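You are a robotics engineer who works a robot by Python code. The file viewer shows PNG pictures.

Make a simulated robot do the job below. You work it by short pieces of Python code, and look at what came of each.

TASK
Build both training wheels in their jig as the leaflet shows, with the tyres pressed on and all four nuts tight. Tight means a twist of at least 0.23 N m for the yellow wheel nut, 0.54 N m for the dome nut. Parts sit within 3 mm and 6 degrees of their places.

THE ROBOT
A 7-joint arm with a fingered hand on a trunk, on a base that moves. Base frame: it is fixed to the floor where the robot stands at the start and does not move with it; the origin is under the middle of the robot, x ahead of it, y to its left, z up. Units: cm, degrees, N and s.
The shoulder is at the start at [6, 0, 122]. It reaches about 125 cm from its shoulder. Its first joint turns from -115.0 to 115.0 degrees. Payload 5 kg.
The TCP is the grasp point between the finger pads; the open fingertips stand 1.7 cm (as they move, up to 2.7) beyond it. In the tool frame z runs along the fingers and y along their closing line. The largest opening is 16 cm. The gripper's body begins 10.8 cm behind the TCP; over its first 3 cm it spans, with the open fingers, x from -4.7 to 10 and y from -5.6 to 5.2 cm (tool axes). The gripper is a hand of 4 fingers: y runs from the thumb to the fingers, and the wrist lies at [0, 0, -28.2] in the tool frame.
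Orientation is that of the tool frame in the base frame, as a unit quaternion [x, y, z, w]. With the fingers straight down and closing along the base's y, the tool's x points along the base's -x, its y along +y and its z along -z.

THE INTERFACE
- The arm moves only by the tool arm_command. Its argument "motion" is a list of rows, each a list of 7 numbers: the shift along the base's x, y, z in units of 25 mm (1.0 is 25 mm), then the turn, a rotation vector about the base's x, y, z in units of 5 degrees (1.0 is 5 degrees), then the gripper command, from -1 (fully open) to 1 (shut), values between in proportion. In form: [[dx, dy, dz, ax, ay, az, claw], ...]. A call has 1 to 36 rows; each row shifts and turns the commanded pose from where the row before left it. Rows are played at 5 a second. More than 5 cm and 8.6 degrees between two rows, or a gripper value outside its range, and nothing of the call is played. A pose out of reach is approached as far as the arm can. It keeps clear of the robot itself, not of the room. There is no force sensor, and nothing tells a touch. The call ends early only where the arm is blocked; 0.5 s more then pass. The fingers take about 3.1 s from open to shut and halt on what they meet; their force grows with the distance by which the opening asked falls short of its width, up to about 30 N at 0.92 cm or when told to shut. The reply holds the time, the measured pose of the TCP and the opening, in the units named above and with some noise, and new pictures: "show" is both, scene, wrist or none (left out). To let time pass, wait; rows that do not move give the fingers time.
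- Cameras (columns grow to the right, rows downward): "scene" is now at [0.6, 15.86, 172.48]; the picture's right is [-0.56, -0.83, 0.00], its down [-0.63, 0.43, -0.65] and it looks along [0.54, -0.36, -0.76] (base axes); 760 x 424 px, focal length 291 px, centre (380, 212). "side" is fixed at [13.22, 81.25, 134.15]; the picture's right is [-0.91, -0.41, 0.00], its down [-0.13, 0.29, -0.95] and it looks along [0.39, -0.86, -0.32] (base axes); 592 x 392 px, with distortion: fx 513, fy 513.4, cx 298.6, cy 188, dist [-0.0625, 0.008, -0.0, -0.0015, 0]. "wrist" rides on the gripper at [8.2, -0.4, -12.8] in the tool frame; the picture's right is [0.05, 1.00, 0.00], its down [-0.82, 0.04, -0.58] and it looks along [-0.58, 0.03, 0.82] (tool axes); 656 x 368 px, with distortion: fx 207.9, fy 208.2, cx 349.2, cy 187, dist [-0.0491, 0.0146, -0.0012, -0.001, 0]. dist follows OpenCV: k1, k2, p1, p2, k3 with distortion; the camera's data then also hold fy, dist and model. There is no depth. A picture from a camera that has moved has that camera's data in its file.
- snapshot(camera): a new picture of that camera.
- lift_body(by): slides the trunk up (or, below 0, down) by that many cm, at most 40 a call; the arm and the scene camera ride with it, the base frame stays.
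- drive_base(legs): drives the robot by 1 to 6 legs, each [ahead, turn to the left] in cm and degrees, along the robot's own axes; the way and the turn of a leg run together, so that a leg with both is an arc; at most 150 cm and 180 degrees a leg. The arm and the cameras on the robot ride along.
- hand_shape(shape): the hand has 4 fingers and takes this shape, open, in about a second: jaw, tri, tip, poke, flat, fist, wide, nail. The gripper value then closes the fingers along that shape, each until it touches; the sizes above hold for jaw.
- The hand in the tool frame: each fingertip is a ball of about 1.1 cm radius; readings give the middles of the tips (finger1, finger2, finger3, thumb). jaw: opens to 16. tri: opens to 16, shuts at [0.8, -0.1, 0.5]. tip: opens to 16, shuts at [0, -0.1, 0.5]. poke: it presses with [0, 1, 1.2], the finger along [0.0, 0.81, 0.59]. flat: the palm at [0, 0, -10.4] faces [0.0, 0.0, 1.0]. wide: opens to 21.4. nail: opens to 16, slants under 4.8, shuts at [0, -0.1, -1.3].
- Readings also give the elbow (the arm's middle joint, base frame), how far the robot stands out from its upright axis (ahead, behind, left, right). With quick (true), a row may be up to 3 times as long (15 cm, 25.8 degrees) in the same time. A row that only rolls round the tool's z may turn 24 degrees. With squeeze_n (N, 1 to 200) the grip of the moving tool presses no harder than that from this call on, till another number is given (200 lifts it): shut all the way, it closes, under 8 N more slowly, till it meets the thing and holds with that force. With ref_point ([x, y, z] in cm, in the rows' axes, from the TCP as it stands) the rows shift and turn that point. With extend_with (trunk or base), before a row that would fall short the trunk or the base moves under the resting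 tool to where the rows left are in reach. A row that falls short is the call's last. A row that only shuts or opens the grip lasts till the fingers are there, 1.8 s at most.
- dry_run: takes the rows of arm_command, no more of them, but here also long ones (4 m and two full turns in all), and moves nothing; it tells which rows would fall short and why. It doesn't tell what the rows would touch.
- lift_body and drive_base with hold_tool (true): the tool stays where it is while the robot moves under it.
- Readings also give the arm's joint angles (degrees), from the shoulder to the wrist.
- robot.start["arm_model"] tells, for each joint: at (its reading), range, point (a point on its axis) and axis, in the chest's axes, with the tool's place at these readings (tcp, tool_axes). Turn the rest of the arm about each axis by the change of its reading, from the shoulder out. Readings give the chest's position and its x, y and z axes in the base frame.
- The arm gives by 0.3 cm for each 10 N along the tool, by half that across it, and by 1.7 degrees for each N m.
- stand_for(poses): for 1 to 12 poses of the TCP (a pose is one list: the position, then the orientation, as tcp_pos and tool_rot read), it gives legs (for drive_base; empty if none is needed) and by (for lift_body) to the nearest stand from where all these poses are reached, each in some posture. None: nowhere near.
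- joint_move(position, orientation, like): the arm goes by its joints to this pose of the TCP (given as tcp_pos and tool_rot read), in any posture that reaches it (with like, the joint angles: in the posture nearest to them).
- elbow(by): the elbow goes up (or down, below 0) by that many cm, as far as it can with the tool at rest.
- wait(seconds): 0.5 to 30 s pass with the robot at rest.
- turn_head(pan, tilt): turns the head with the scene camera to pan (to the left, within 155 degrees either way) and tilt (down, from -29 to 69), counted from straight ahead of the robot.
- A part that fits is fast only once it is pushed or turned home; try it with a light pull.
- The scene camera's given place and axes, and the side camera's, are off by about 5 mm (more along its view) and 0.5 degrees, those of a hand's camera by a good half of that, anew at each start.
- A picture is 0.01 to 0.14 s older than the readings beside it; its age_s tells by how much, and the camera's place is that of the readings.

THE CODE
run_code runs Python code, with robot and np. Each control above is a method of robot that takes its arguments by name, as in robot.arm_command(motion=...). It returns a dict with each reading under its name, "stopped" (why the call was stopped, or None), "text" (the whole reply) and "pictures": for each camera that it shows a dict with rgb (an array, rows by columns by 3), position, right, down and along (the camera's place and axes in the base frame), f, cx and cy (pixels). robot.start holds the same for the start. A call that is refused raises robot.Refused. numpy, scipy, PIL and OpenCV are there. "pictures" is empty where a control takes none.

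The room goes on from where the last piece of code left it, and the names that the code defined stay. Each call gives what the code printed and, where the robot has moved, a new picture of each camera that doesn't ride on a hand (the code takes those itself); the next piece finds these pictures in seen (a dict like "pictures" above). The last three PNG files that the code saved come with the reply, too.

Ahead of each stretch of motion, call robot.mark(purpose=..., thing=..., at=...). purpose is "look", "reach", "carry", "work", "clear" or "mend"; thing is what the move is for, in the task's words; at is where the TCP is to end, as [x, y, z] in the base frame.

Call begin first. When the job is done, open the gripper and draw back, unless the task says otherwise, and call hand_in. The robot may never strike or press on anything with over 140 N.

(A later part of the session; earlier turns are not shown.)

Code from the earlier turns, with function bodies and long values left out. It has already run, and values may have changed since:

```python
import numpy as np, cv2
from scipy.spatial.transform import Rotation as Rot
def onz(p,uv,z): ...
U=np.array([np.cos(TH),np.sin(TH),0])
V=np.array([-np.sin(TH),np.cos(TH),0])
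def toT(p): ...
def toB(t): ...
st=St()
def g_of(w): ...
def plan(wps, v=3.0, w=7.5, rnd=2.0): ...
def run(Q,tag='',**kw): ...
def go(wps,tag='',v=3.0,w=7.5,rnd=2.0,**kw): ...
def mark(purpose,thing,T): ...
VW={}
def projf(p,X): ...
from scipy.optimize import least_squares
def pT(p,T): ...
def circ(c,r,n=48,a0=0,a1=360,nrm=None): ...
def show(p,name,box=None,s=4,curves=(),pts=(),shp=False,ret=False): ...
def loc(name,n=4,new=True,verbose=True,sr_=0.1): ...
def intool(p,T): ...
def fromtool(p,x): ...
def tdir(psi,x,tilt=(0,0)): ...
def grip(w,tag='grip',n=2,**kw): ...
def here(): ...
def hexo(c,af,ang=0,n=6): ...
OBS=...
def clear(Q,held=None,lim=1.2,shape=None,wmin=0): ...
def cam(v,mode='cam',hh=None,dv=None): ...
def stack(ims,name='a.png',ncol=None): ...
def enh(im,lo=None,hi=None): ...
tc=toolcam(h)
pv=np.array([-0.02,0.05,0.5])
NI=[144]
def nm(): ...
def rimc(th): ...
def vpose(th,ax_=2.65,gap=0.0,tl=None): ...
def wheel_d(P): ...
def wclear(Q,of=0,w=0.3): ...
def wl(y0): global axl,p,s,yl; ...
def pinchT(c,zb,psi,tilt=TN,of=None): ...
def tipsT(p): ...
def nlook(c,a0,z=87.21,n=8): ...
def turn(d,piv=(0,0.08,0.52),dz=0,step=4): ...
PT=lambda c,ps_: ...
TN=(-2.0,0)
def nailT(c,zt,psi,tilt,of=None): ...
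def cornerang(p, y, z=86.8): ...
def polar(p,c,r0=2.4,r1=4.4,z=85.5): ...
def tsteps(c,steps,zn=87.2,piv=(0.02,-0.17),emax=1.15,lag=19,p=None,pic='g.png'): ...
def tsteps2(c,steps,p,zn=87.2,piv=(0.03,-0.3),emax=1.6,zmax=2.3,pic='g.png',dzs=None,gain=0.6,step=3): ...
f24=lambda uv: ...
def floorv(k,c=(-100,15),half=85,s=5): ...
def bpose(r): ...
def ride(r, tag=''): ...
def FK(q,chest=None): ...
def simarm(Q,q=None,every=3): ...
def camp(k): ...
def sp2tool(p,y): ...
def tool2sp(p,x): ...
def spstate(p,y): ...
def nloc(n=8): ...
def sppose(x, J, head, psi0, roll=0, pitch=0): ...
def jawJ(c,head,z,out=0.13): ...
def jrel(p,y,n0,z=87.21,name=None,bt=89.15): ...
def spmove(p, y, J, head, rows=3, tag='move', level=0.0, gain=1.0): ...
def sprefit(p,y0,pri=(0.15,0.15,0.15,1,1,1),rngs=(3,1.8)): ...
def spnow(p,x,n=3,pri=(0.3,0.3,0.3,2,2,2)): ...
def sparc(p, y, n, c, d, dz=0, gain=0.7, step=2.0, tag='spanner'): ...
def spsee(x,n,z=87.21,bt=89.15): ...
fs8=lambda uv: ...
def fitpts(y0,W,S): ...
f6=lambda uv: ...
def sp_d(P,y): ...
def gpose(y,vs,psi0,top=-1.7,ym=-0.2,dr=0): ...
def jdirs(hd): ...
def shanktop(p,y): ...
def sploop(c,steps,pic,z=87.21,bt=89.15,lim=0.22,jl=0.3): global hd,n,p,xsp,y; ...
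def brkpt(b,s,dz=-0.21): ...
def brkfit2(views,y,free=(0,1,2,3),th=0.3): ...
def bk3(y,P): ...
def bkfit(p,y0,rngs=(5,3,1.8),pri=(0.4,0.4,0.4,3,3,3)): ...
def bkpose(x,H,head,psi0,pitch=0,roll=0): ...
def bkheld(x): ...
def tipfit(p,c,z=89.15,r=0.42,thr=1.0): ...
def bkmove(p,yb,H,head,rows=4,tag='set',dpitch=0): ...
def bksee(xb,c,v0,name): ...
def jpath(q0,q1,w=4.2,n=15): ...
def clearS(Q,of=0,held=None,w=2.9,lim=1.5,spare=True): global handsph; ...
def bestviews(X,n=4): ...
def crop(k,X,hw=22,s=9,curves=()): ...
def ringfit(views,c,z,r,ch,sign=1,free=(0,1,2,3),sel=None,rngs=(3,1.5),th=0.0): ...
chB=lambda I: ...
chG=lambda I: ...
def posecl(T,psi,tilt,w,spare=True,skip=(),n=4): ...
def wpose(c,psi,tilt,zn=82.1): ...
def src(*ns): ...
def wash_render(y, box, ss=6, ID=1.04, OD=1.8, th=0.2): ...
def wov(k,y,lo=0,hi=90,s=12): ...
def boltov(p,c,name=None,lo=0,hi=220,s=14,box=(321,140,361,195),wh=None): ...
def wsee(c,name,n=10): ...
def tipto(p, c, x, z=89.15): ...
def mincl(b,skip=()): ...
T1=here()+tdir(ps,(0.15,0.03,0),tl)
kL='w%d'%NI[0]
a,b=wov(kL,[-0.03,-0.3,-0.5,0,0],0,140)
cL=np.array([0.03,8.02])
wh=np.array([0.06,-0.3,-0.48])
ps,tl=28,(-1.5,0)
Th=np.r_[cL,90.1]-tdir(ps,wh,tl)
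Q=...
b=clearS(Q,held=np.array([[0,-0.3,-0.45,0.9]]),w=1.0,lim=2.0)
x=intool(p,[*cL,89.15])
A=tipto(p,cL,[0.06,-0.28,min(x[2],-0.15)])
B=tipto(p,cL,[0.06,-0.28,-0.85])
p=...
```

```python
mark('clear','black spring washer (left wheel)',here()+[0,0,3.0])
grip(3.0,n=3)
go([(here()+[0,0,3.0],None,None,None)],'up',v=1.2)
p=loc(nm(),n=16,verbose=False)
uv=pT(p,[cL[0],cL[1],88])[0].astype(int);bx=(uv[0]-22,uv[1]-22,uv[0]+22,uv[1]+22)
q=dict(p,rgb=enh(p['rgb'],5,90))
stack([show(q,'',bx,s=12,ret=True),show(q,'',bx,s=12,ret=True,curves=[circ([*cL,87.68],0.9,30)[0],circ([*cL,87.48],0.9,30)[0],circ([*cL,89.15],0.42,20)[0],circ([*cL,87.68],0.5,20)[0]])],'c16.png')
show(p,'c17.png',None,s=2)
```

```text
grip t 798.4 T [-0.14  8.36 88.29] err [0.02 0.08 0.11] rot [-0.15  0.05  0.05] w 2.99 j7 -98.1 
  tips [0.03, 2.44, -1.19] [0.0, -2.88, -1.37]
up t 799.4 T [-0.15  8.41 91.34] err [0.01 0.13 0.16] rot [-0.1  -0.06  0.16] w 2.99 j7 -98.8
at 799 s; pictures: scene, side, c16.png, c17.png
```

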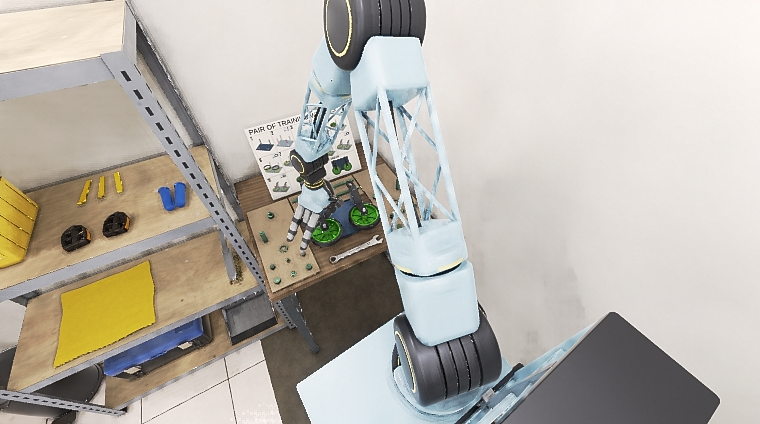

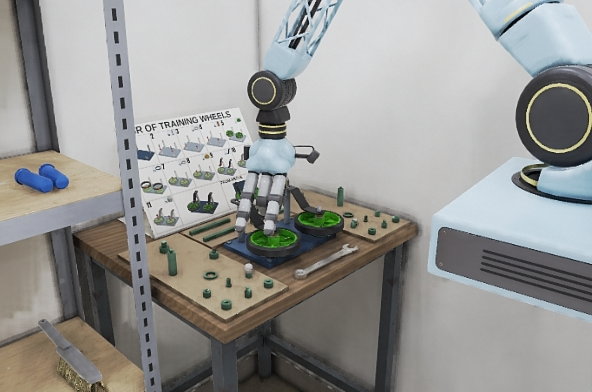

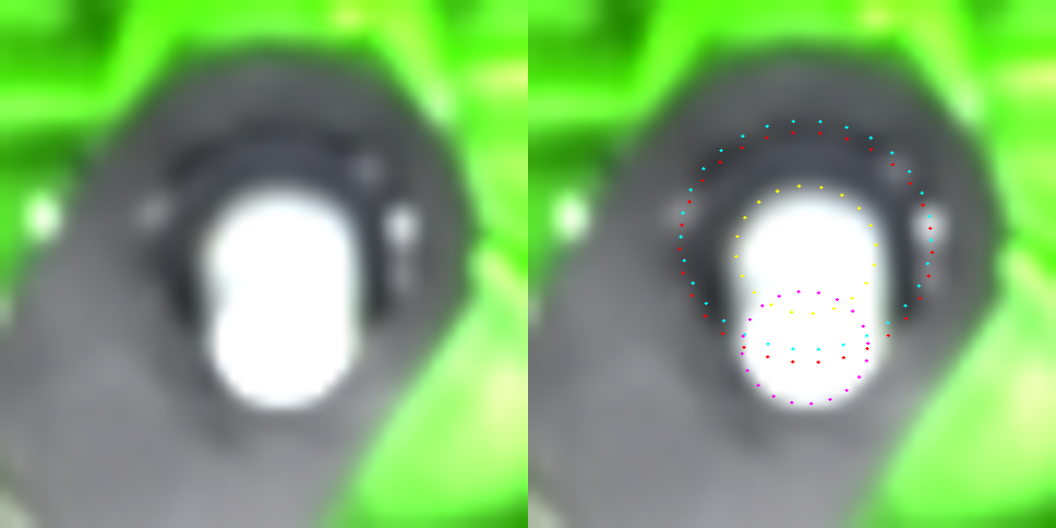

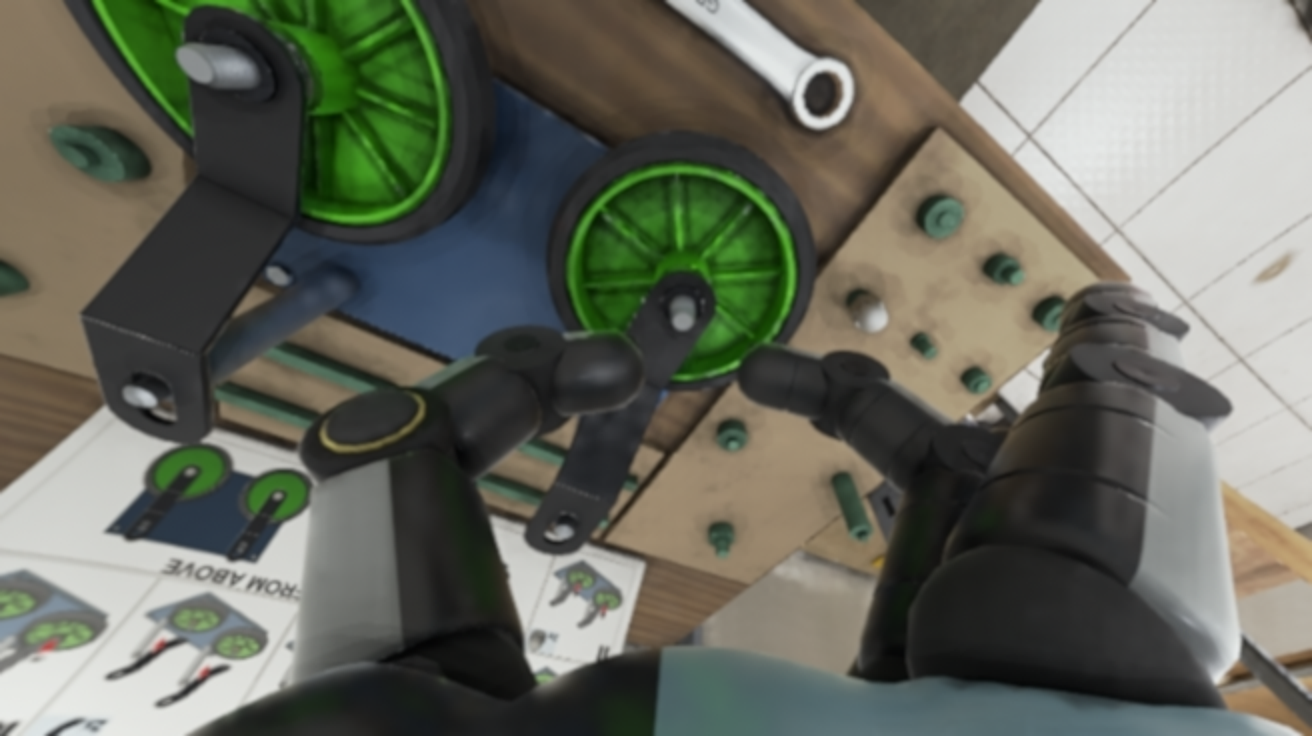

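```python
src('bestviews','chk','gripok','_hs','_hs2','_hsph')
print(pv,TN)
def closest(X,k0=0,n=12):
    out=[]
    for k in VW:
        if not(k[0]=='w' and k[1:].isdigit()) or int(k[1:])<k0: continue
        q=cam(k);d=toB(np.array(X,float))-q['position']
        if d@q['along']<3: continue
        uv=pT(q,X)[0]
        if 20<uv[0]<636 and 14<uv[1]<175: out.append((np.linalg.norm(d),k,uv.round(0),round(float(np.degrees(np.arctan2(-d[2],np.hypot(*d[:2]))))),round(float(np.degrees(np.arctan2(-d@V,-d@U))))))
    return sorted(out,key=lambda a:a[0])[:n]
for a in closest([-3.13,18.54,83.2],0,30): print(a)
print()
for a in closest([-1.74,-19.74,81.8],150,30): print(a)
```

```text
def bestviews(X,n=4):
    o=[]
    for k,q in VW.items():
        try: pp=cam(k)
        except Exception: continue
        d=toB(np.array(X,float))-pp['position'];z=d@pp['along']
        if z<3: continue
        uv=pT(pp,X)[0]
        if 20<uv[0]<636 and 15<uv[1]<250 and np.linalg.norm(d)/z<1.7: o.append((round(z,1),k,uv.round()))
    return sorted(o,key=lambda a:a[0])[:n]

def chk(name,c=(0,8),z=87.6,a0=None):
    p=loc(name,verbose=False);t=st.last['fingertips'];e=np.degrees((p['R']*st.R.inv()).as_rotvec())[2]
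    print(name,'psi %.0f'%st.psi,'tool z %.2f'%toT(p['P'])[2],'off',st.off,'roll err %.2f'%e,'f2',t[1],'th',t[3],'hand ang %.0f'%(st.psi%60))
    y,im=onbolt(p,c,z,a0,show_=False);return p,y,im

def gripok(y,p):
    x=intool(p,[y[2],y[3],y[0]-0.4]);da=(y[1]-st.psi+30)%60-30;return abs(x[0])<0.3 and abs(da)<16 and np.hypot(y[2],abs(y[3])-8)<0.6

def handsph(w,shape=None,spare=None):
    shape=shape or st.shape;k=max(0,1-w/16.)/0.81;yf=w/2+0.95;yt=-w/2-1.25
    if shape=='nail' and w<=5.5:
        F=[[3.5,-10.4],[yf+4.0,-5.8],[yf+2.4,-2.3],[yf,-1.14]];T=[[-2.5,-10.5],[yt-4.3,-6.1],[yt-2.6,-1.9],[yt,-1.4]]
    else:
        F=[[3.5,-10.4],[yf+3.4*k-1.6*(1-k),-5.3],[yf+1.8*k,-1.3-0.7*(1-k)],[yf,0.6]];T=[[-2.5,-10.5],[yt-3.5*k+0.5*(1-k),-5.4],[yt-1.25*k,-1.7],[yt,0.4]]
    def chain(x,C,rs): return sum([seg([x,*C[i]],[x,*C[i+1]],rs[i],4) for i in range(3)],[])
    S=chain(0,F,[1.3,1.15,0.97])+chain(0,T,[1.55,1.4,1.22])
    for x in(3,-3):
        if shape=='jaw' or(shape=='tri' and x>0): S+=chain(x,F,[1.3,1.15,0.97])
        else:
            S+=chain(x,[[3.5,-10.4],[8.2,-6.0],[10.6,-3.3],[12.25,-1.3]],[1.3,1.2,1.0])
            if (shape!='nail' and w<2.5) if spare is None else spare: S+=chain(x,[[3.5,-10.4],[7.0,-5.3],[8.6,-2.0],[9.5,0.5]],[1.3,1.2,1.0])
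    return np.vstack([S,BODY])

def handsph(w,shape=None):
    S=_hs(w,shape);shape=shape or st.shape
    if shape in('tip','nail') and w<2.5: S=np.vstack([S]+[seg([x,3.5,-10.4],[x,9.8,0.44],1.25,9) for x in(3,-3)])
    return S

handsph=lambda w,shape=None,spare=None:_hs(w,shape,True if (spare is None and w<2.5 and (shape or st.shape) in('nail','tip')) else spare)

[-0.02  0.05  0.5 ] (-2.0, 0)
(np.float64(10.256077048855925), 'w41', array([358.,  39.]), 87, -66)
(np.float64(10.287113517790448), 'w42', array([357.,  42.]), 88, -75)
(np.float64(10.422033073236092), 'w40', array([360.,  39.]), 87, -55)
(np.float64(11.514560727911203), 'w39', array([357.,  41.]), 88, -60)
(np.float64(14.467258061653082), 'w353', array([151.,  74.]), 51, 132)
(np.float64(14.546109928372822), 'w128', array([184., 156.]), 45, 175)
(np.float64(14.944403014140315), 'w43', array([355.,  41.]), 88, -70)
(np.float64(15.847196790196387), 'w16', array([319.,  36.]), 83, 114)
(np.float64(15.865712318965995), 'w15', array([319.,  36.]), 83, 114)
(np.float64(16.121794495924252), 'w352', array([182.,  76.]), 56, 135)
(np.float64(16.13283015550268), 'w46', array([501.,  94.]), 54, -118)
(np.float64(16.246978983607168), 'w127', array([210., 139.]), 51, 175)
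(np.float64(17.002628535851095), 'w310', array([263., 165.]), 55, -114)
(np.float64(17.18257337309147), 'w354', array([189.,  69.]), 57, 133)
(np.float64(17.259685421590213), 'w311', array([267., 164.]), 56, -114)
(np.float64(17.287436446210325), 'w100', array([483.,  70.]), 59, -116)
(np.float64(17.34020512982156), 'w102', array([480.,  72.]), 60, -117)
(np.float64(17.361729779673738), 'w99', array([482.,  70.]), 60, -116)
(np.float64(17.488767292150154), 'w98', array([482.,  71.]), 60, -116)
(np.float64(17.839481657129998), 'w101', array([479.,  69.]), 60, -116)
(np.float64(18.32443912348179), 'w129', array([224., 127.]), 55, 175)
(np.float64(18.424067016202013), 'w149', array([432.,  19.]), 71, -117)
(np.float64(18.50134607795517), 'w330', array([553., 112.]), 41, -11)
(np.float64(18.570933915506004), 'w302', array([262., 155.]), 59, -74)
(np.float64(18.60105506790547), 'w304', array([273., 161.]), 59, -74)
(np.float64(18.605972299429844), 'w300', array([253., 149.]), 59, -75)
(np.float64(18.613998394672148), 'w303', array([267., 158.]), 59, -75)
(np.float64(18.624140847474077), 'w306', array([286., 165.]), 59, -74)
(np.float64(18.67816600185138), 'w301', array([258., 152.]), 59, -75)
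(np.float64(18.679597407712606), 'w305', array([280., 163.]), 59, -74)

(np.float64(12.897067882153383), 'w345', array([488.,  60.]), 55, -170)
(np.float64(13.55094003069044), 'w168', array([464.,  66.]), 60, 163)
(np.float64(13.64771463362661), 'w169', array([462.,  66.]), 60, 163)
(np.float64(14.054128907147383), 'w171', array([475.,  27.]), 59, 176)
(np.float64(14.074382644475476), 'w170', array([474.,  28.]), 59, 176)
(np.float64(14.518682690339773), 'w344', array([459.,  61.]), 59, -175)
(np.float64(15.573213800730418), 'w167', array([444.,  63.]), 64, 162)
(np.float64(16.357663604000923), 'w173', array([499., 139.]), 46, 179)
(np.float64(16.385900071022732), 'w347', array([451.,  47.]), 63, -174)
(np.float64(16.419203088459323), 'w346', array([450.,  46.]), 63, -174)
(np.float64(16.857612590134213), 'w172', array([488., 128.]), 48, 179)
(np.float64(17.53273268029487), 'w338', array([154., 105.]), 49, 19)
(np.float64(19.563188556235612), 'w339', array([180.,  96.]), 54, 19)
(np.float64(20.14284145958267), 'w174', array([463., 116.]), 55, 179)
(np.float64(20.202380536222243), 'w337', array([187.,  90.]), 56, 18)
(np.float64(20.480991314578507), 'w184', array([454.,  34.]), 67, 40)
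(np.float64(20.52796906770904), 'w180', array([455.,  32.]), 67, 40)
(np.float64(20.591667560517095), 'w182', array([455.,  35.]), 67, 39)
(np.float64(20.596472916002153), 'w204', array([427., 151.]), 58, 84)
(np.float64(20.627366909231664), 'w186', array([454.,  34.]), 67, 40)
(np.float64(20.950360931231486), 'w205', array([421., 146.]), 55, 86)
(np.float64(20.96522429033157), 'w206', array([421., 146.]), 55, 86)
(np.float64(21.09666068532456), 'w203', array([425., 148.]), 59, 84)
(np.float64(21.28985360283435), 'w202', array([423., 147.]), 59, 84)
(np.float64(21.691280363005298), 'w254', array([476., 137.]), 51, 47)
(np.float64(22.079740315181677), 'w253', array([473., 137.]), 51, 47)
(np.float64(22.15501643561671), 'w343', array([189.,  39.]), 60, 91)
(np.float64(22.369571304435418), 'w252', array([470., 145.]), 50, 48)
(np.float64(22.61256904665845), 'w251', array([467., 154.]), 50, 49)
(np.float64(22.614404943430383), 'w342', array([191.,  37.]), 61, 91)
at 799 s; pictures: none, as the robot has not moved
```

```python
XL=[-3.13,18.54,83.1];XR=[-1.74,-19.74,81.7]
stack([crop(k,XL,hw=26,s=6) for k in('w41','w353','w128','w46','w310','w330','w352','w302')],'c18.png',4)
stack([crop(k,XR,hw=26,s=6) for k in('w345','w168','w171','w344','w173','w338','w204','w254')],'c19.png',4)
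```

```text
at 799 s; pictures: c18.png, c19.png
```

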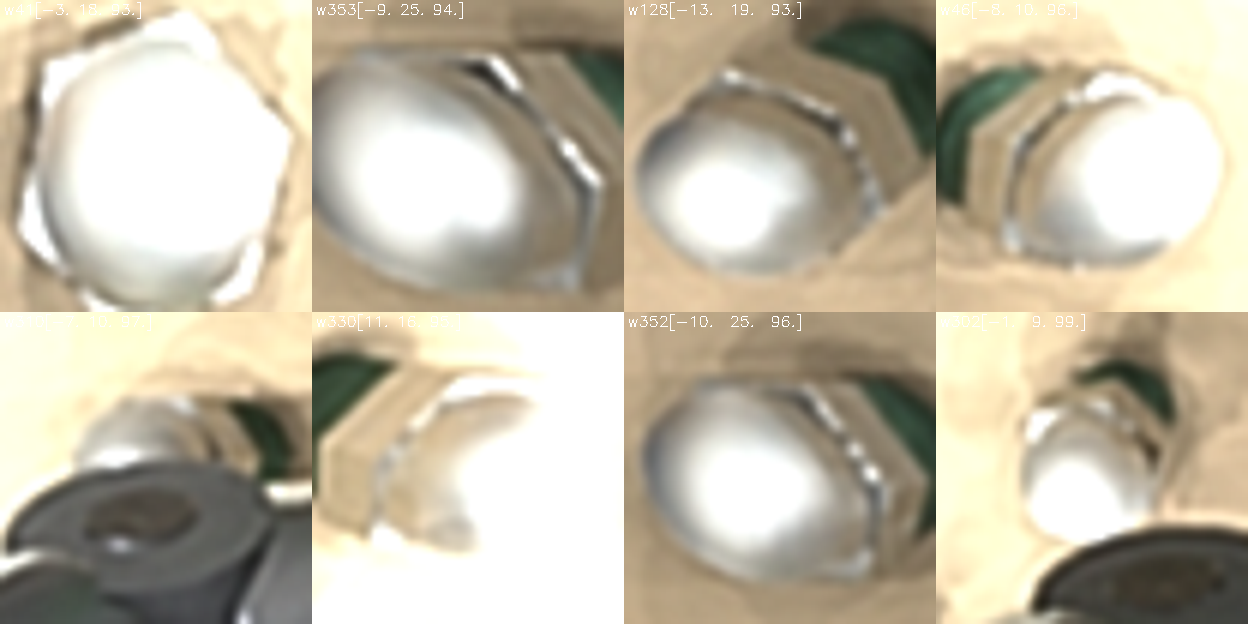

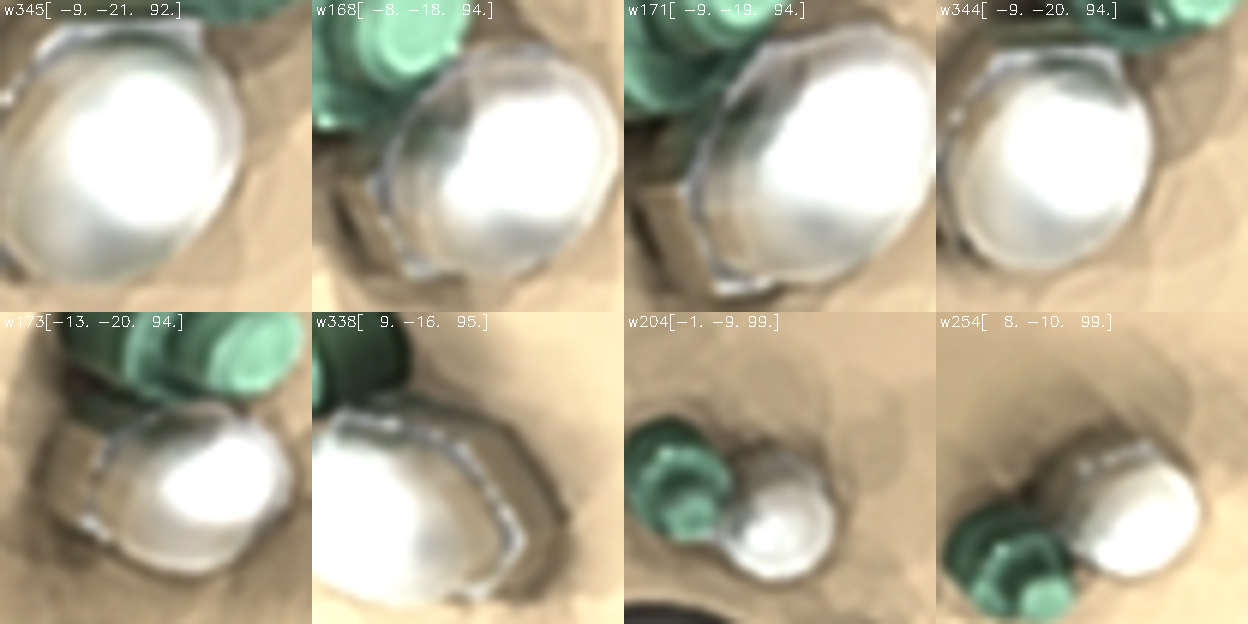

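```python
def cropuv(k,X,xy,hw=26,s=6):
    q=cam(k);uv=pT(q,X)[0];b=np.array([int(uv[0]-hw),int(uv[1]-hw)]);return q,b+(np.array(xy,float)+.5)/s-.5
for xy in [(190,12),(292,130),(18,235),(45,62)]:
    q,uv=cropuv('w41',XL,xy);t=toT(onz(q,uv,83.0));print(t,np.degrees(np.arctan2(t[1]-18.54,t[0]+3.13))%60,np.hypot(t[1]-18.54,t[0]+3.13))
def domec(q,c,z0,ang,H=0.8,hc=1.0,r=0.8):
    C=np.array([c[0],c[1],z0+hc]);n=toT(q['position'])-C;n/=np.linalg.norm(n)
    return [hexo([c[0],c[1],z0],1.7,ang,3),hexo([c[0],c[1],z0+H],1.7,ang,3),circ(C,r,30,nrm=n)[0]]
obs=[('w353',(492,58),1),('w353',(598,183),1),('w353',(575,275),1),('w128',(728-624,76),1),('w128',(845-624,128),1),('w128',(877-624,212),1),('w128',(765-624,30),0),('w128',(882-624,78),0),('w128',(924-624,170),0),('w46',(1012-936,242),1),('w46',(1020-936,150),1),('w46',(968-936,228),0),('w46',(975-936,135),0),('w352',(797-624,388-312),1),('w352',(874-624,480-312),1),('w352',(864-624,565-312),1),('w352',(855-624,385-312),0),('w352',(925-624,465-312),0),('w330',(378-312,535-312),1),('w330',(385-312,462-312),1),('w330',(325-312,450-312),0),('w330',(328-312,520-312),0)]
obs=[(k,(xy[0]-312 if k=='w353' else xy[0],xy[1]),t) for k,xy,t in obs]+[('w41',xy,1) for xy in [(190,12),(292,130),(18,235),(45,62)]]
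def fres(y):
    r=[]
    for k,xy,t in obs:
        q,uv=cropuv(k,XL,xy);P=pT(q,hexo([y[0],y[1],y[2]+t*y[3]],y[5],y[4],1));d=P-uv;r.append(d[np.argmin((d**2).sum(1))])
    return np.ravel(r)
so=min((least_squares(fres,[-3.13,18.54,82.3,0.8,a,1.7],loss='soft_l1') for a in(0,20,40)),key=lambda s:s.cost);print(so.x,so.cost)
yD=so.x
stack([crop(k,XL,hw=26,s=6,curves=domec(cam(k),yD[:2],yD[2],yD[4],yD[3],83.36-yD[2])) for k in('w41','w353','w128','w46','w310','w330','w352','w302')],'c20.png',4)
```

```text
[-3.97 18.54 83.  ] 0.22256743474332552 0.837339774373127
[-3.5  19.38 83.  ] 53.92510156901308 0.9215200767679321
[-2.48 17.66 83.  ] 6.647497405406632 1.0934915470730433
[-3.49 17.66 83.  ] 7.546355975798633 0.9543971983036302
[-3.01 18.52 82.32  0.76 60.69  1.64] 17.79299369902157
at 799 s; pictures: c20.png
```

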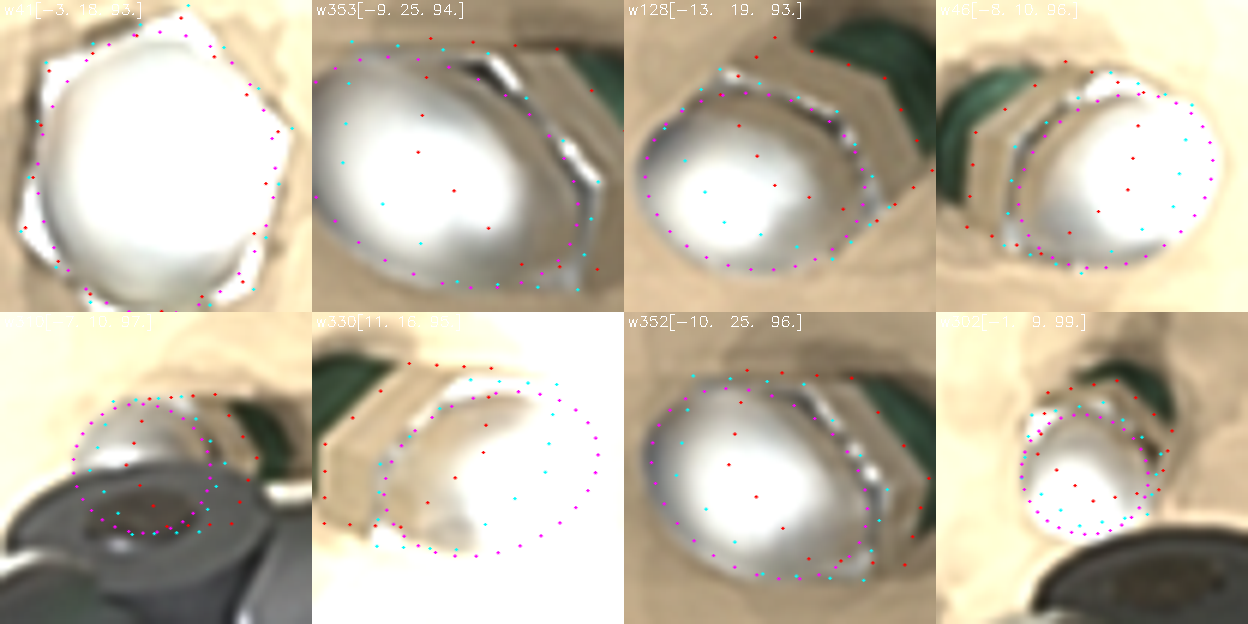

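```python
cD=np.array([-3.01,18.52]);OBS['pegDL']=('cyl',[-3.01,18.52,0.98,84.2])
sh0,g0=st.shape,st.g;st.shape='jaw';st.g=-1
ps,tl=60.7,(-2,0)
Tg=pinchT(cD,82.3+0.53,ps,tl,of=np.zeros(3));Th=Tg+[0,0,2.6]
print(posecl(here(),28,st.tilt,16),posecl(here(),28,st.tilt,8))
print('pick',posecl(Tg,ps,tl,3.2,n=6))
Q=plan([(here()+[-0.8,3.0,1.0],34,11,None),(Th+[0,-1,5.5],ps,5,tl),(Th,ps,3.2,tl)],v=2.6,w=6,rnd=3)
print(len(Q));clear(Q,lim=2.0)
for w in(1.6,3.2):
  for a in range(60,-301,-30):
    T=np.r_[cL,89.25];print(w,a,posecl(T,a,(0,0),w,skip=('boltL','ynutL','hubL'),n=3))
st.shape,st.g=sh0,g0
```

```text
[('whlL', 4.15), ('whlR', 4.26), ('brkLj', 5.5), ('pegDL', 5.67)] [('brkLj', 2.99), ('boltL', 3.46), ('whlL', 3.58), ('ynutL', 3.91)]
pick [('slvL', 0.45), ('whlL', 0.54), ('pegDL', 0.6), ('boardL', 0.63), ('pegIL', 0.63), ('pegILp', 0.84)]
14
  clear: {'boltL': (1.79, '48%', [0.0, -6.0, 0.0]), 'whlL': (1.38, '97%', [0.0, -4.0, -2.0]), 'pegDL': (0.99, '97%', [0.0, -3.0, 0.0])}
1.6 60 [('brkLj', 0.13), ('whlL', 1.78), ('sockL', 4.54)]
1.6 30 [('brkLj', 0.16), ('whlL', 1.78), ('sockL', 4.54)]
1.6 0 [('brkLj', 0.2), ('whlL', 1.78), ('sockL', 4.54)]
1.6 -30 [('brkLj', 0.18), ('whlL', 1.78), ('sockL', 4.54)]
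1.6 -60 [('brkLj', 0.18), ('whlL', 1.78), ('postL', 3.2)]
1.6 -90 [('brkLj', 0.18), ('whlL', 1.78), ('postL', 3.83)]
1.6 -120 [('brkLj', 0.18), ('whlL', 1.78), ('postL', 3.2)]
1.6 -150 [('brkLj', 0.18), ('whlL', 1.78), ('sockL', 4.54)]
1.6 -180 [('brkLj', 0.2), ('whlL', 1.78), ('sockL', 4.54)]
1.6 -210 [('brkLj', 0.16), ('whlL', 1.78), ('sockL', 4.54)]
1.6 -240 [('brkLj', 0.13), ('whlL', 1.78), ('sockL', 4.54)]
1.6 -270 [('brkLj', 0.13), ('whlL', 1.78), ('postL', 3.38)]
1.6 -300 [('brkLj', 0.13), ('whlL', 1.78), ('sockL', 4.54)]
3.2 60 [('brkLj', 0.13), ('whlL', 1.78), ('postL', 4.57)]
3.2 30 [('brkLj', 0.42), ('whlL', 1.78), ('sockL', 4.63)]
3.2 0 [('brkLj', 0.55), ('whlL', 1.78), ('sockL', 4.63)]
3.2 -30 [('brkLj', 0.18), ('whlL', 1.78), ('sockL', 4.63)]
3.2 -60 [('brkLj', 0.18), ('whlL', 1.78), ('postL', 3.07)]
3.2 -90 [('brkLj', 0.18), ('whlL', 1.78), ('postL', 3.67)]
3.2 -120 [('brkLj', 0.18), ('whlL', 1.78), ('postL', 3.07)]
3.2 -150 [('brkLj', 0.18), ('whlL', 1.78), ('postL', 4.63)]
3.2 -180 [('brkLj', 0.55), ('whlL', 1.78), ('sockL', 4.63)]
3.2 -210 [('brkLj', 0.42), ('whlL', 1.78), ('sockL', 4.63)]
3.2 -240 [('brkLj', 0.13), ('whlL', 1.78), ('postL', 4.59)]
3.2 -270 [('brkLj', 0.13), ('whlL', 1.78), ('postL', 3.12)]
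3.2 -300 [('brkLj', 0.13), ('whlL', 1.78), ('postL', 4.57)]
at 799 s; pictures: none, as the robot has not moved
```

```python
mark('reach','dome nut (left wheel)',Tg)
r=robot.hand_shape(shape='jaw');st.shape='jaw';st.g=-1;st.last=r
Th=Tg+[0,0,2.4]
Q=plan([(here()+[-0.8,3.0,1.2],34,11,None),(Th+[0,-1,5.7],ps,5,tl),(Th,ps,3.2,tl)],v=2.6,w=6,rnd=3)
run(Q,'reach')
p=loc(nm(),n=10);print(st.last['fingertips'])
def dview(p,c,z0,ang,hw=24,s=11,lo=None,hi=None):
    uv=pT(p,[c[0],c[1],z0+0.8])[0].astype(int);bx=(uv[0]-hw,uv[1]-hw,uv[0]+hw,uv[1]+hw);q=p if hi is None else dict(p,rgb=enh(p['rgb'],lo,hi))
    return [show(q,'',bx,s=s,ret=True,shp=True),show(q,'',bx,s=s,ret=True,curves=domec(p,c,z0,ang,0.8,1.05,0.81))]
stack(dview(p,cD,82.3,0.7),'c21.png')
```

```text
reach t 803.6 T [-2.9  18.69 85.56] err [ 0.14  0.15 -0.19] rot [-0.08  0.04  0.02] w 3.55 j7 -111.2 
 loc w359 n 130 med 0.11 dv [-0.04 -0.07 -0.07  0.06  0.1  -0.06] sd [0.03 0.02 0.02] tool [-2.86 18.65 85.61] off [ 0.18  0.11 -0.14] roff [-0.03  0.16  0.02]
[[3.07, 2.86, 0.55], [-0.03, 2.86, 0.54], [-2.95, 2.64, 0.6], [0.01, -3.0, 0.35]]
at 804 s; pictures: scene, side, c21.png
```

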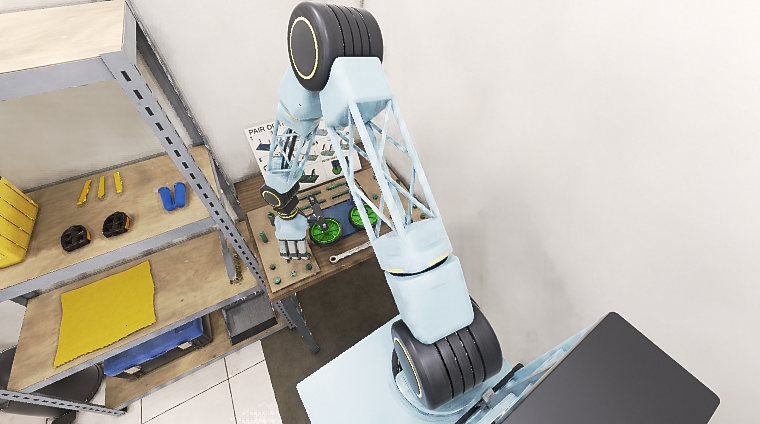

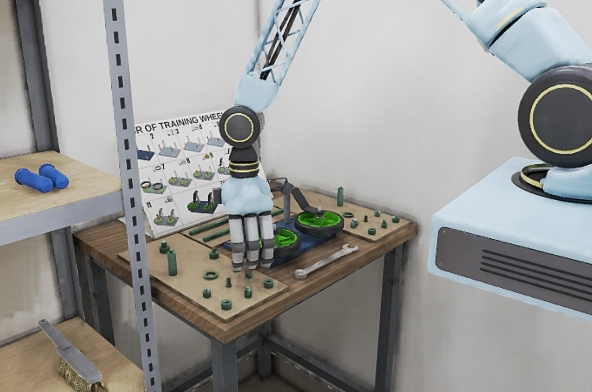

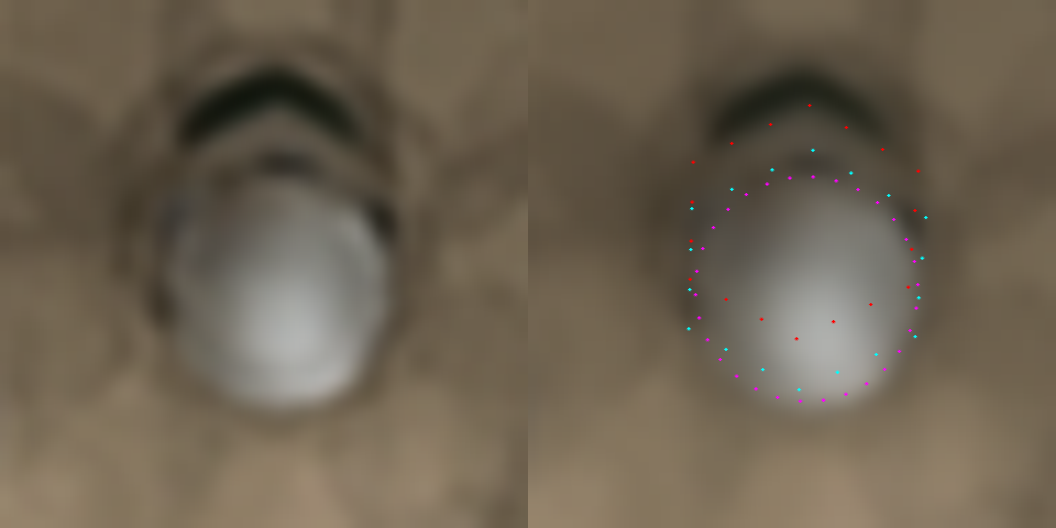

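```python
Tg=pinchT(cD,82.3+0.53,ps,tl,of=st.off*[0.8,0.8,0.5])
go([(Tg+[0,0,0.6],ps,2.8,tl),(Tg,ps,2.8,tl)],'down',v=0.8,rnd=0.3)
p=loc(nm(),n=8);print('hex mid in tool',intool(p,[*cD,82.83]),tipsT(p))
stack(dview(p,cD,82.3,0.7,hw=30,s=9),'c22.png')
```

```text
down t 804.9 T [-3.18 18.58 83.28] err [ 0.    0.13 -0.14] rot [-0.08  0.04  0.02] w 3.06 j7 -110.1 
 loc w360 n 107 med 0.11 dv [-0.12 -0.01 -0.02  0.05  0.01 -0.01] sd [0.02 0.02 0.02] tool [-3.33 18.53 83.4 ] off [-0.15  0.08 -0.03] roff [-0.1   0.13  0.06]
hex mid in tool [-0.15 -0.3   0.55] [[-7.   17.13 82.88]
 [-5.49 19.81 82.91]
 [-4.08 22.39 82.86]
 [-0.96 17.2  82.81]]
at 805 s; pictures: scene, side, c22.png
```

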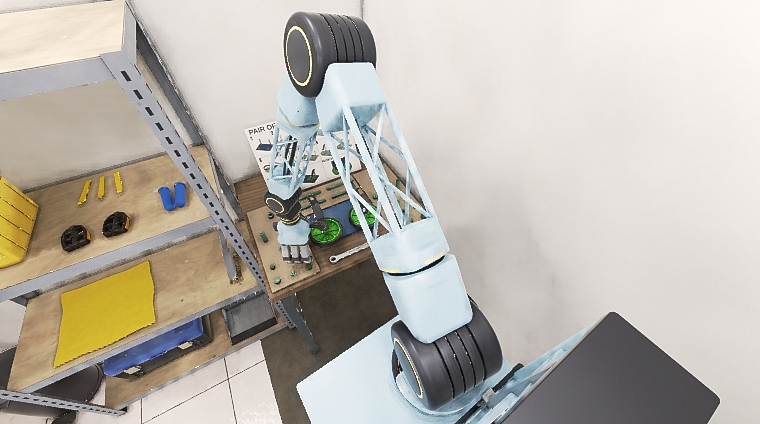

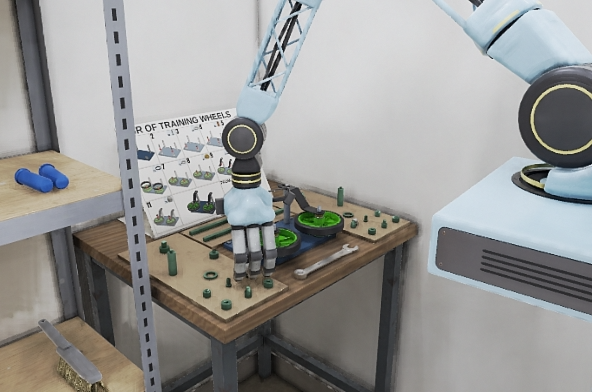

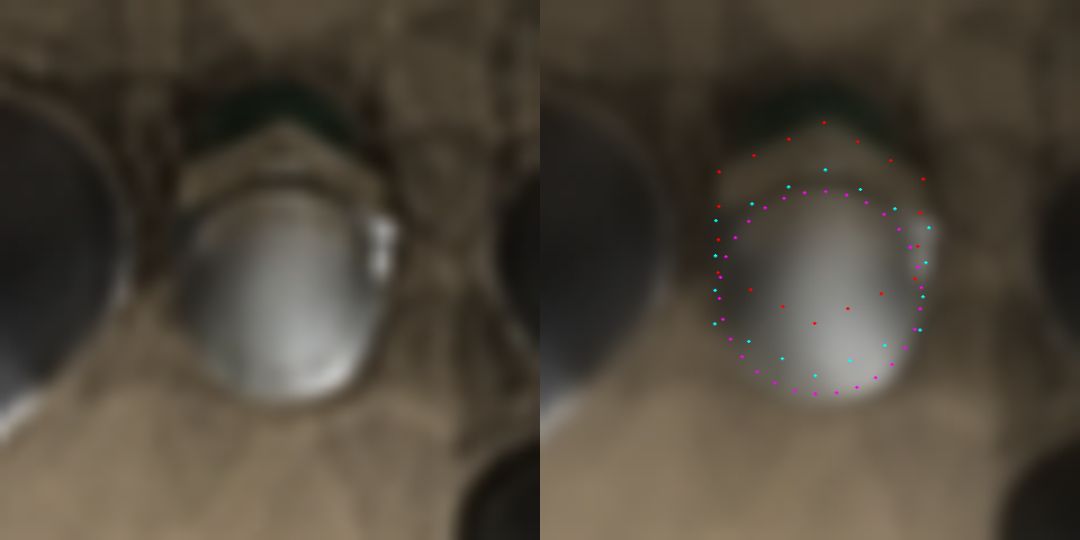

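```python
T1=here()+tdir(ps,(-0.11,-0.2,0.0),tl)
run(np.array([np.r_[T1,ps,tl,g_of(2.4)]]),'centre')
grip(0.9,n=3,squeeze_n=15)
p=loc(nm(),n=8);kA='w%d'%NI[0];xh=intool(p,[*cD,82.3]);print('bottom in tool',xh)
ims=dview(p,cD,82.3,0.7,hw=30,s=9)
mark('carry','dome nut (left wheel)',[0.03,8.02,89.3])
go([(here()+[0,0,3.0],None,None,None)],'lift',v=1.0)
p=loc(nm(),n=10);print(st.last['fingertips']);b=fromtool(p,xh)
ims+=dview(p,b[:2],b[2],0.7,hw=30,s=9);stack(ims,'c23.png',2)
```

```text
centre t 805.6 T [-2.98 18.57 83.27] err [-0.03  0.12 -0.14] rot [-0.08  0.04  0.02] w 2.64 j7 -110.2 
grip t 807.3 T [-2.92 18.51 83.36] err [ 0.03  0.07 -0.05] rot [-0.08  0.04  0.02] w 1.18 j7 -110.2 
  tips [0.01, 1.92, 0.69] [-0.01, -1.67, 0.31]
 loc w361 n 111 med 0.10 dv [ 0.01 -0.06 -0.07  0.02  0.02  0.05] sd [0.02 0.02 0.02] tool [-2.94 18.51 83.4 ] off [ 0.01  0.07 -0.02] roff [-0.06  0.07  0.05]
bottom in tool [0.02 0.03 1.1 ]
lift t 808.8 T [-3.03 18.58 86.54] err [-0.08  0.14  0.13] rot [-0.08  0.04  0.02] w 1.09 j7 -111.3 
 loc w362 n 127 med 0.11 dv [-0.04 -0.   -0.04  0.06  0.05  0.01] sd [0.03 0.03 0.02] tool [-2.99 18.56 86.58] off [-0.04  0.11  0.17] roff [0.08 0.09 0.04]
[[3.02, 1.22, 0.53], [0.02, 1.82, 0.69], [-2.98, 1.15, 0.58], [-0.02, -1.76, 0.44]]
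at 809 s; pictures: scene, side, c23.png
```

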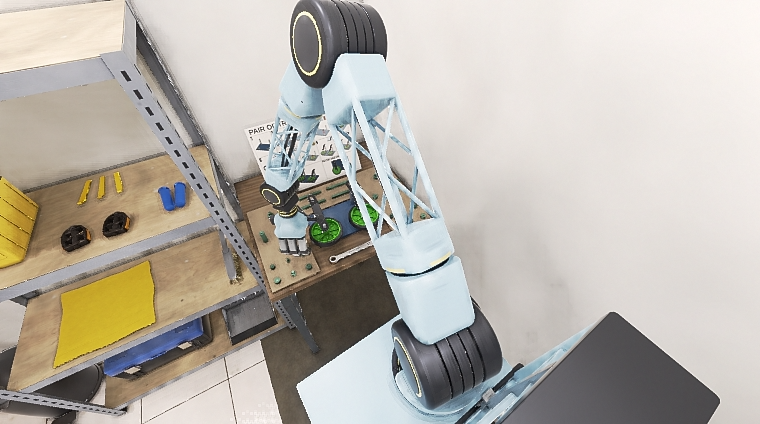

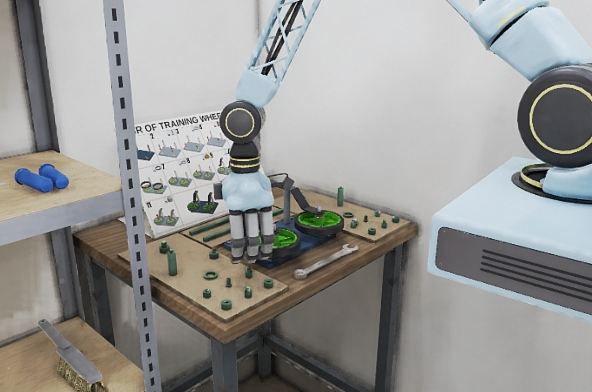

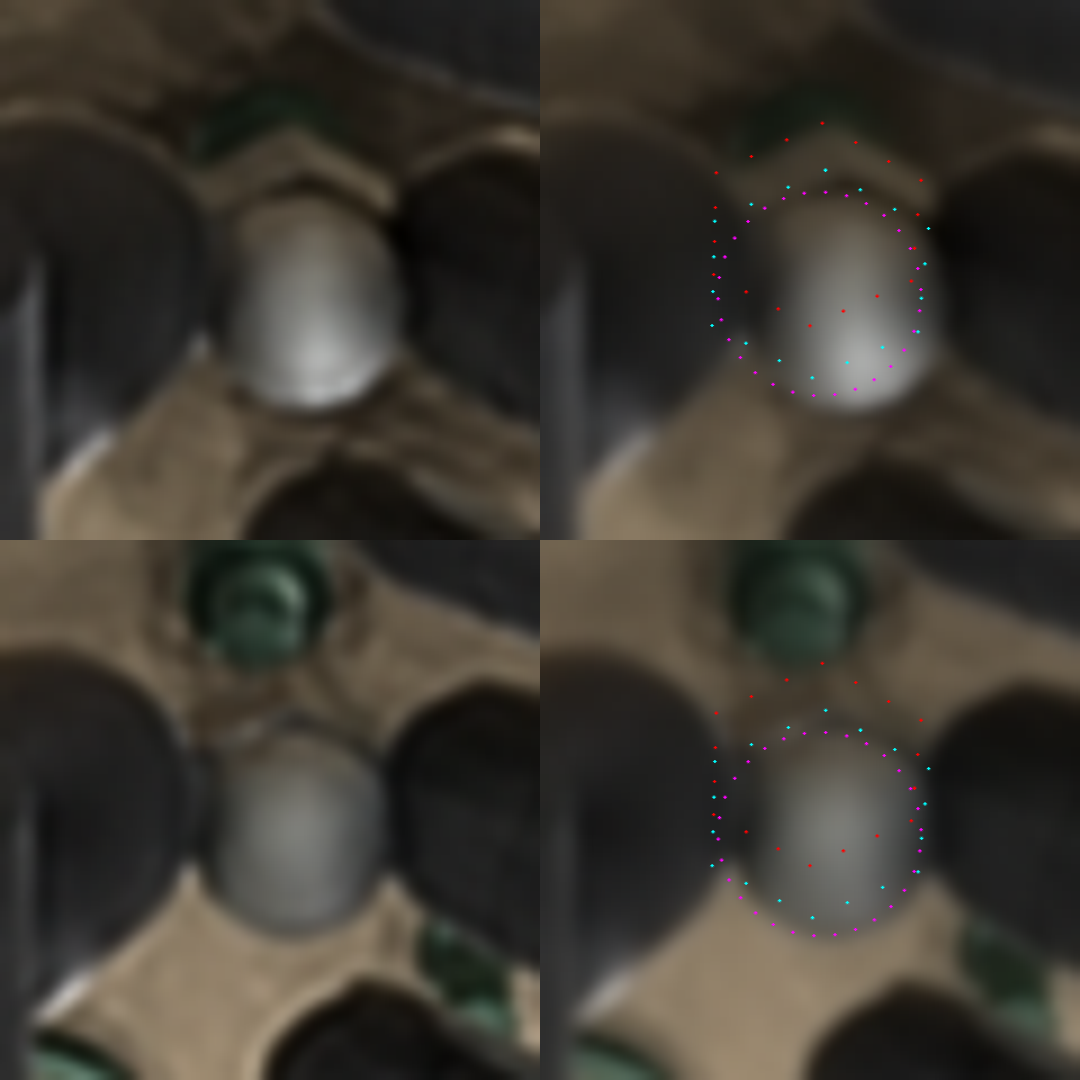

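```python
xb=np.array([0.02,0.05,1.12]);tl=(-3,0)
Th=np.r_[cL,89.15+0.9]-tdir(ps,xb,tl)
Q=plan([(here()+[0.2,-0.8,4.8],None,None,None),(Th+[-0.3,1.2,1.2],ps,None,tl),(Th,ps,None,tl)],v=2.2,w=6,rnd=2.5)
print(len(Q));b=clearS(Q,held=np.array([[0,0,0.3,0.9]]),w=1.6,lim=1.5)
if mincl(b,('boltL',))>0.7:
    run(Q,'carry');p=loc(nm(),n=14);print(st.last['fingertips'],'tip in tool',intool(p,[*cL,89.15]))
def hview(p,xb,c=None,lean=(0,0),ang=0,box=(316,130,376,200),s=9,lo=0,hi=150):
    Rw=Rot.from_rotvec(np.radians([lean[0],lean[1],0]));f=lambda P:projf(tc,np.array(xb)+Rw.apply(P))
    C=np.array([0,0,-1.1]);n=tc['position']-(xb+Rw.apply(C));n/=np.linalg.norm(n)
    cs=[f(hexo([0,0,0],1.7,ang,3)),f(hexo([0,0,-0.8],1.7,ang,3)),projf(tc,circ(xb+Rw.apply(C),0.81,30,nrm=n)[0])]
    if c is not None: cs+=[circ([c[0],c[1],89.15],0.42,16)[0],circ([c[0],c[1],87.68],0.5,16)[0]]
    q=dict(p,rgb=enh(p['rgb'],lo,hi));return [show(q,'',box,s=s,ret=True,shp=True),show(q,'',box,s=s,ret=True,curves=cs)]
stack(hview(p,xb,cL)+hview(cam('w362'),xb,hi=110),'c24.png',2)
```

```text
9
  clear: {'pegDL': (0.85, '0%', [0.0, 2.0, 1.0]), 'boltL': (0.87, '96%', 'held')}
carry t 811.1 T [-0.01  8.05 91.15] err [-0.14  0.06 -0.02] rot [-0.01 -0.07  0.02] w 1.1 j7 -125.1 
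 loc w363 n 58 med 0.11 dv [-0.05  0.1   0.02  0.04  0.02  0.01] sd [0.04 0.11 0.07] tool [-0.01  8.03 91.14] off [-0.14  0.04 -0.03] roff [-0.01 -0.11  0.11]
[[3.02, 1.22, 0.53], [0.02, 1.82, 0.69], [-2.98, 1.15, 0.58], [-0.02, -1.76, 0.44]] tip in tool [-0.01 -0.14  1.98]
at 811 s; pictures: scene, side, c24.png
```

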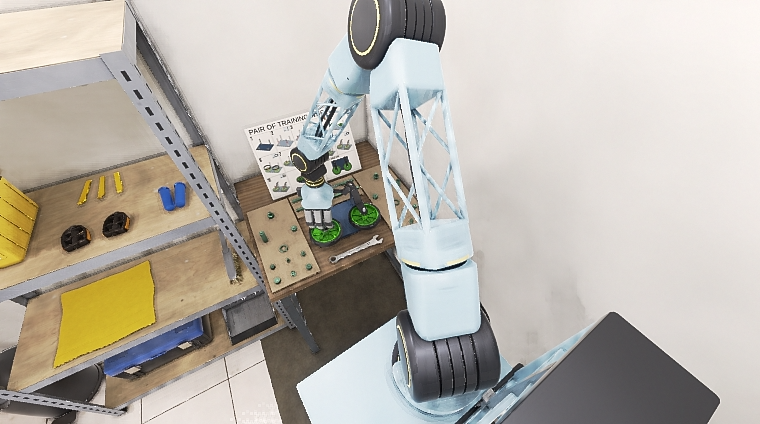

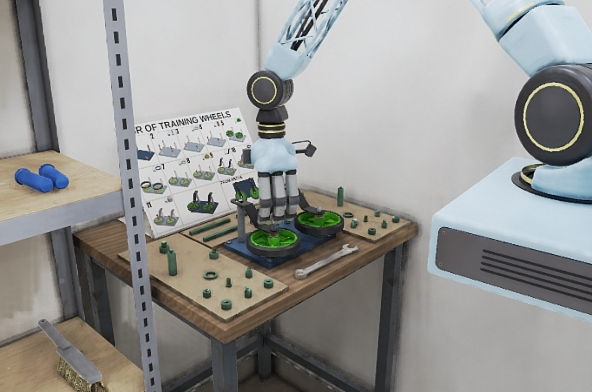

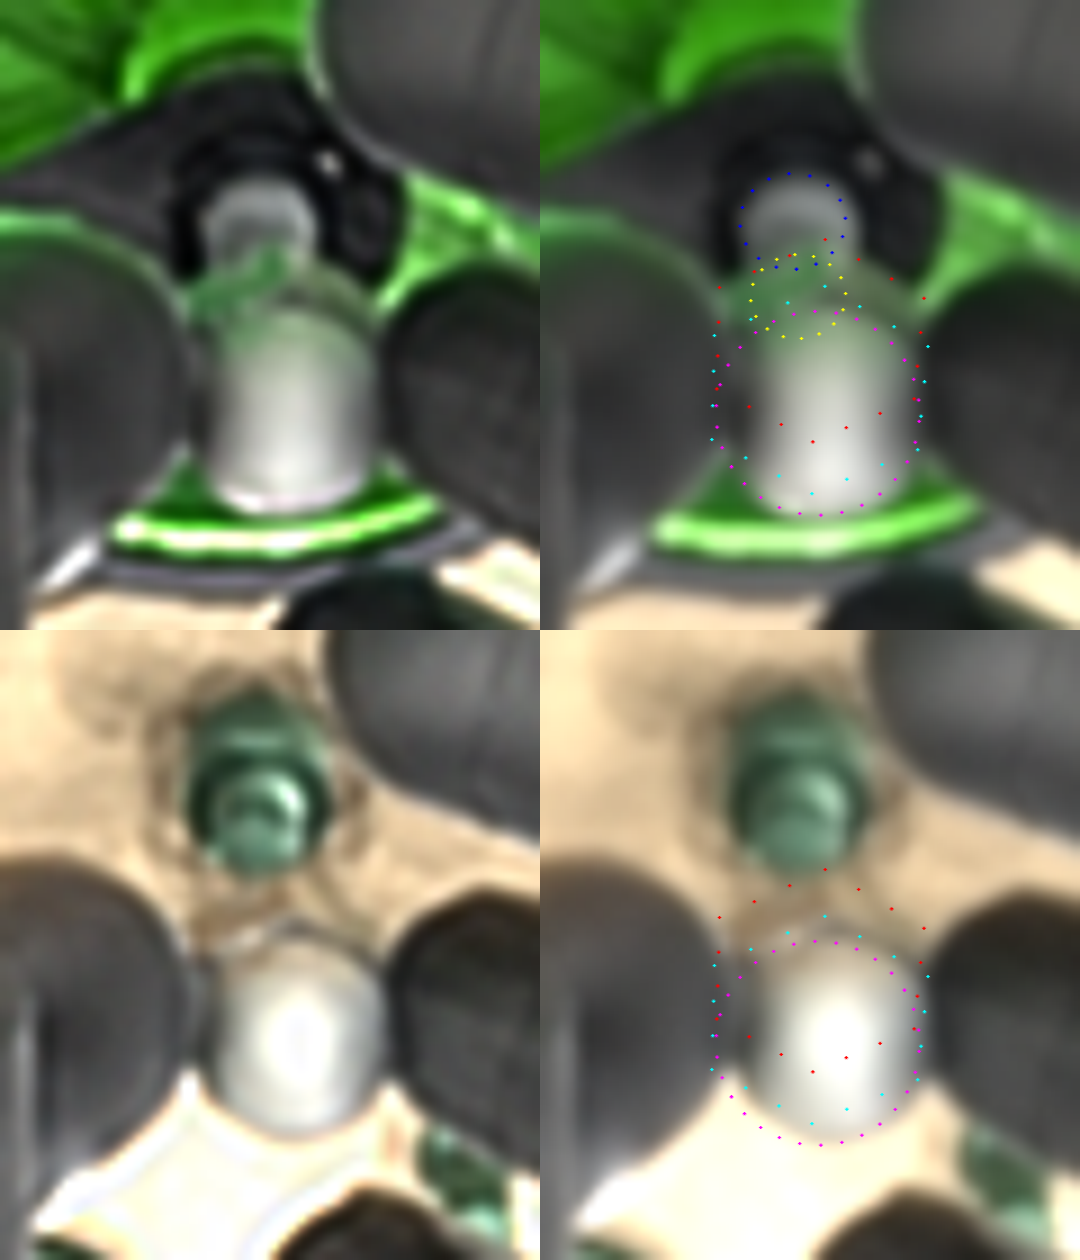

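```python
xb=np.array([-0.02,0.02,1.08]);cLb=cL+tdir(ps,(0,0.04,0))[:2]
A=tipto(p,cLb,xb+[0,0,0.2])
run(np.array([np.r_[t,ps,tl,st.g] for t in (A+[0,0,0.3],A+[0,0,0.05],A)]),'down')
p=loc(nm(),n=12);print('tip in tool',intool(p,[*cLb,89.15]),st.last['fingertips'])
stack(hview(p,xb,cLb,lean=(3,0)),'c25.png',2)
```

```text
down t 812.0 T [ 0.24  7.9  90.49] err [ 0.04 -0.04  0.03] rot [-0.1  -0.14  0.02] w 1.1 j7 -125.0 
 loc w364 n 66 med 0.11 dv [-0.02  0.01 -0.02  0.02  0.01 -0.  ] sd [0.04 0.1  0.07] tool [ 0.22  7.89 90.47] off [ 0.02 -0.05  0.01] roff [-0.08 -0.08  0.03]
tip in tool [-0.02  0.2   1.33] [[3.02, 1.22, 0.53], [0.02, 1.82, 0.69], [-2.98, 1.15, 0.58], [-0.02, -1.76, 0.44]]
at 812 s; pictures: scene, side, c25.png
```

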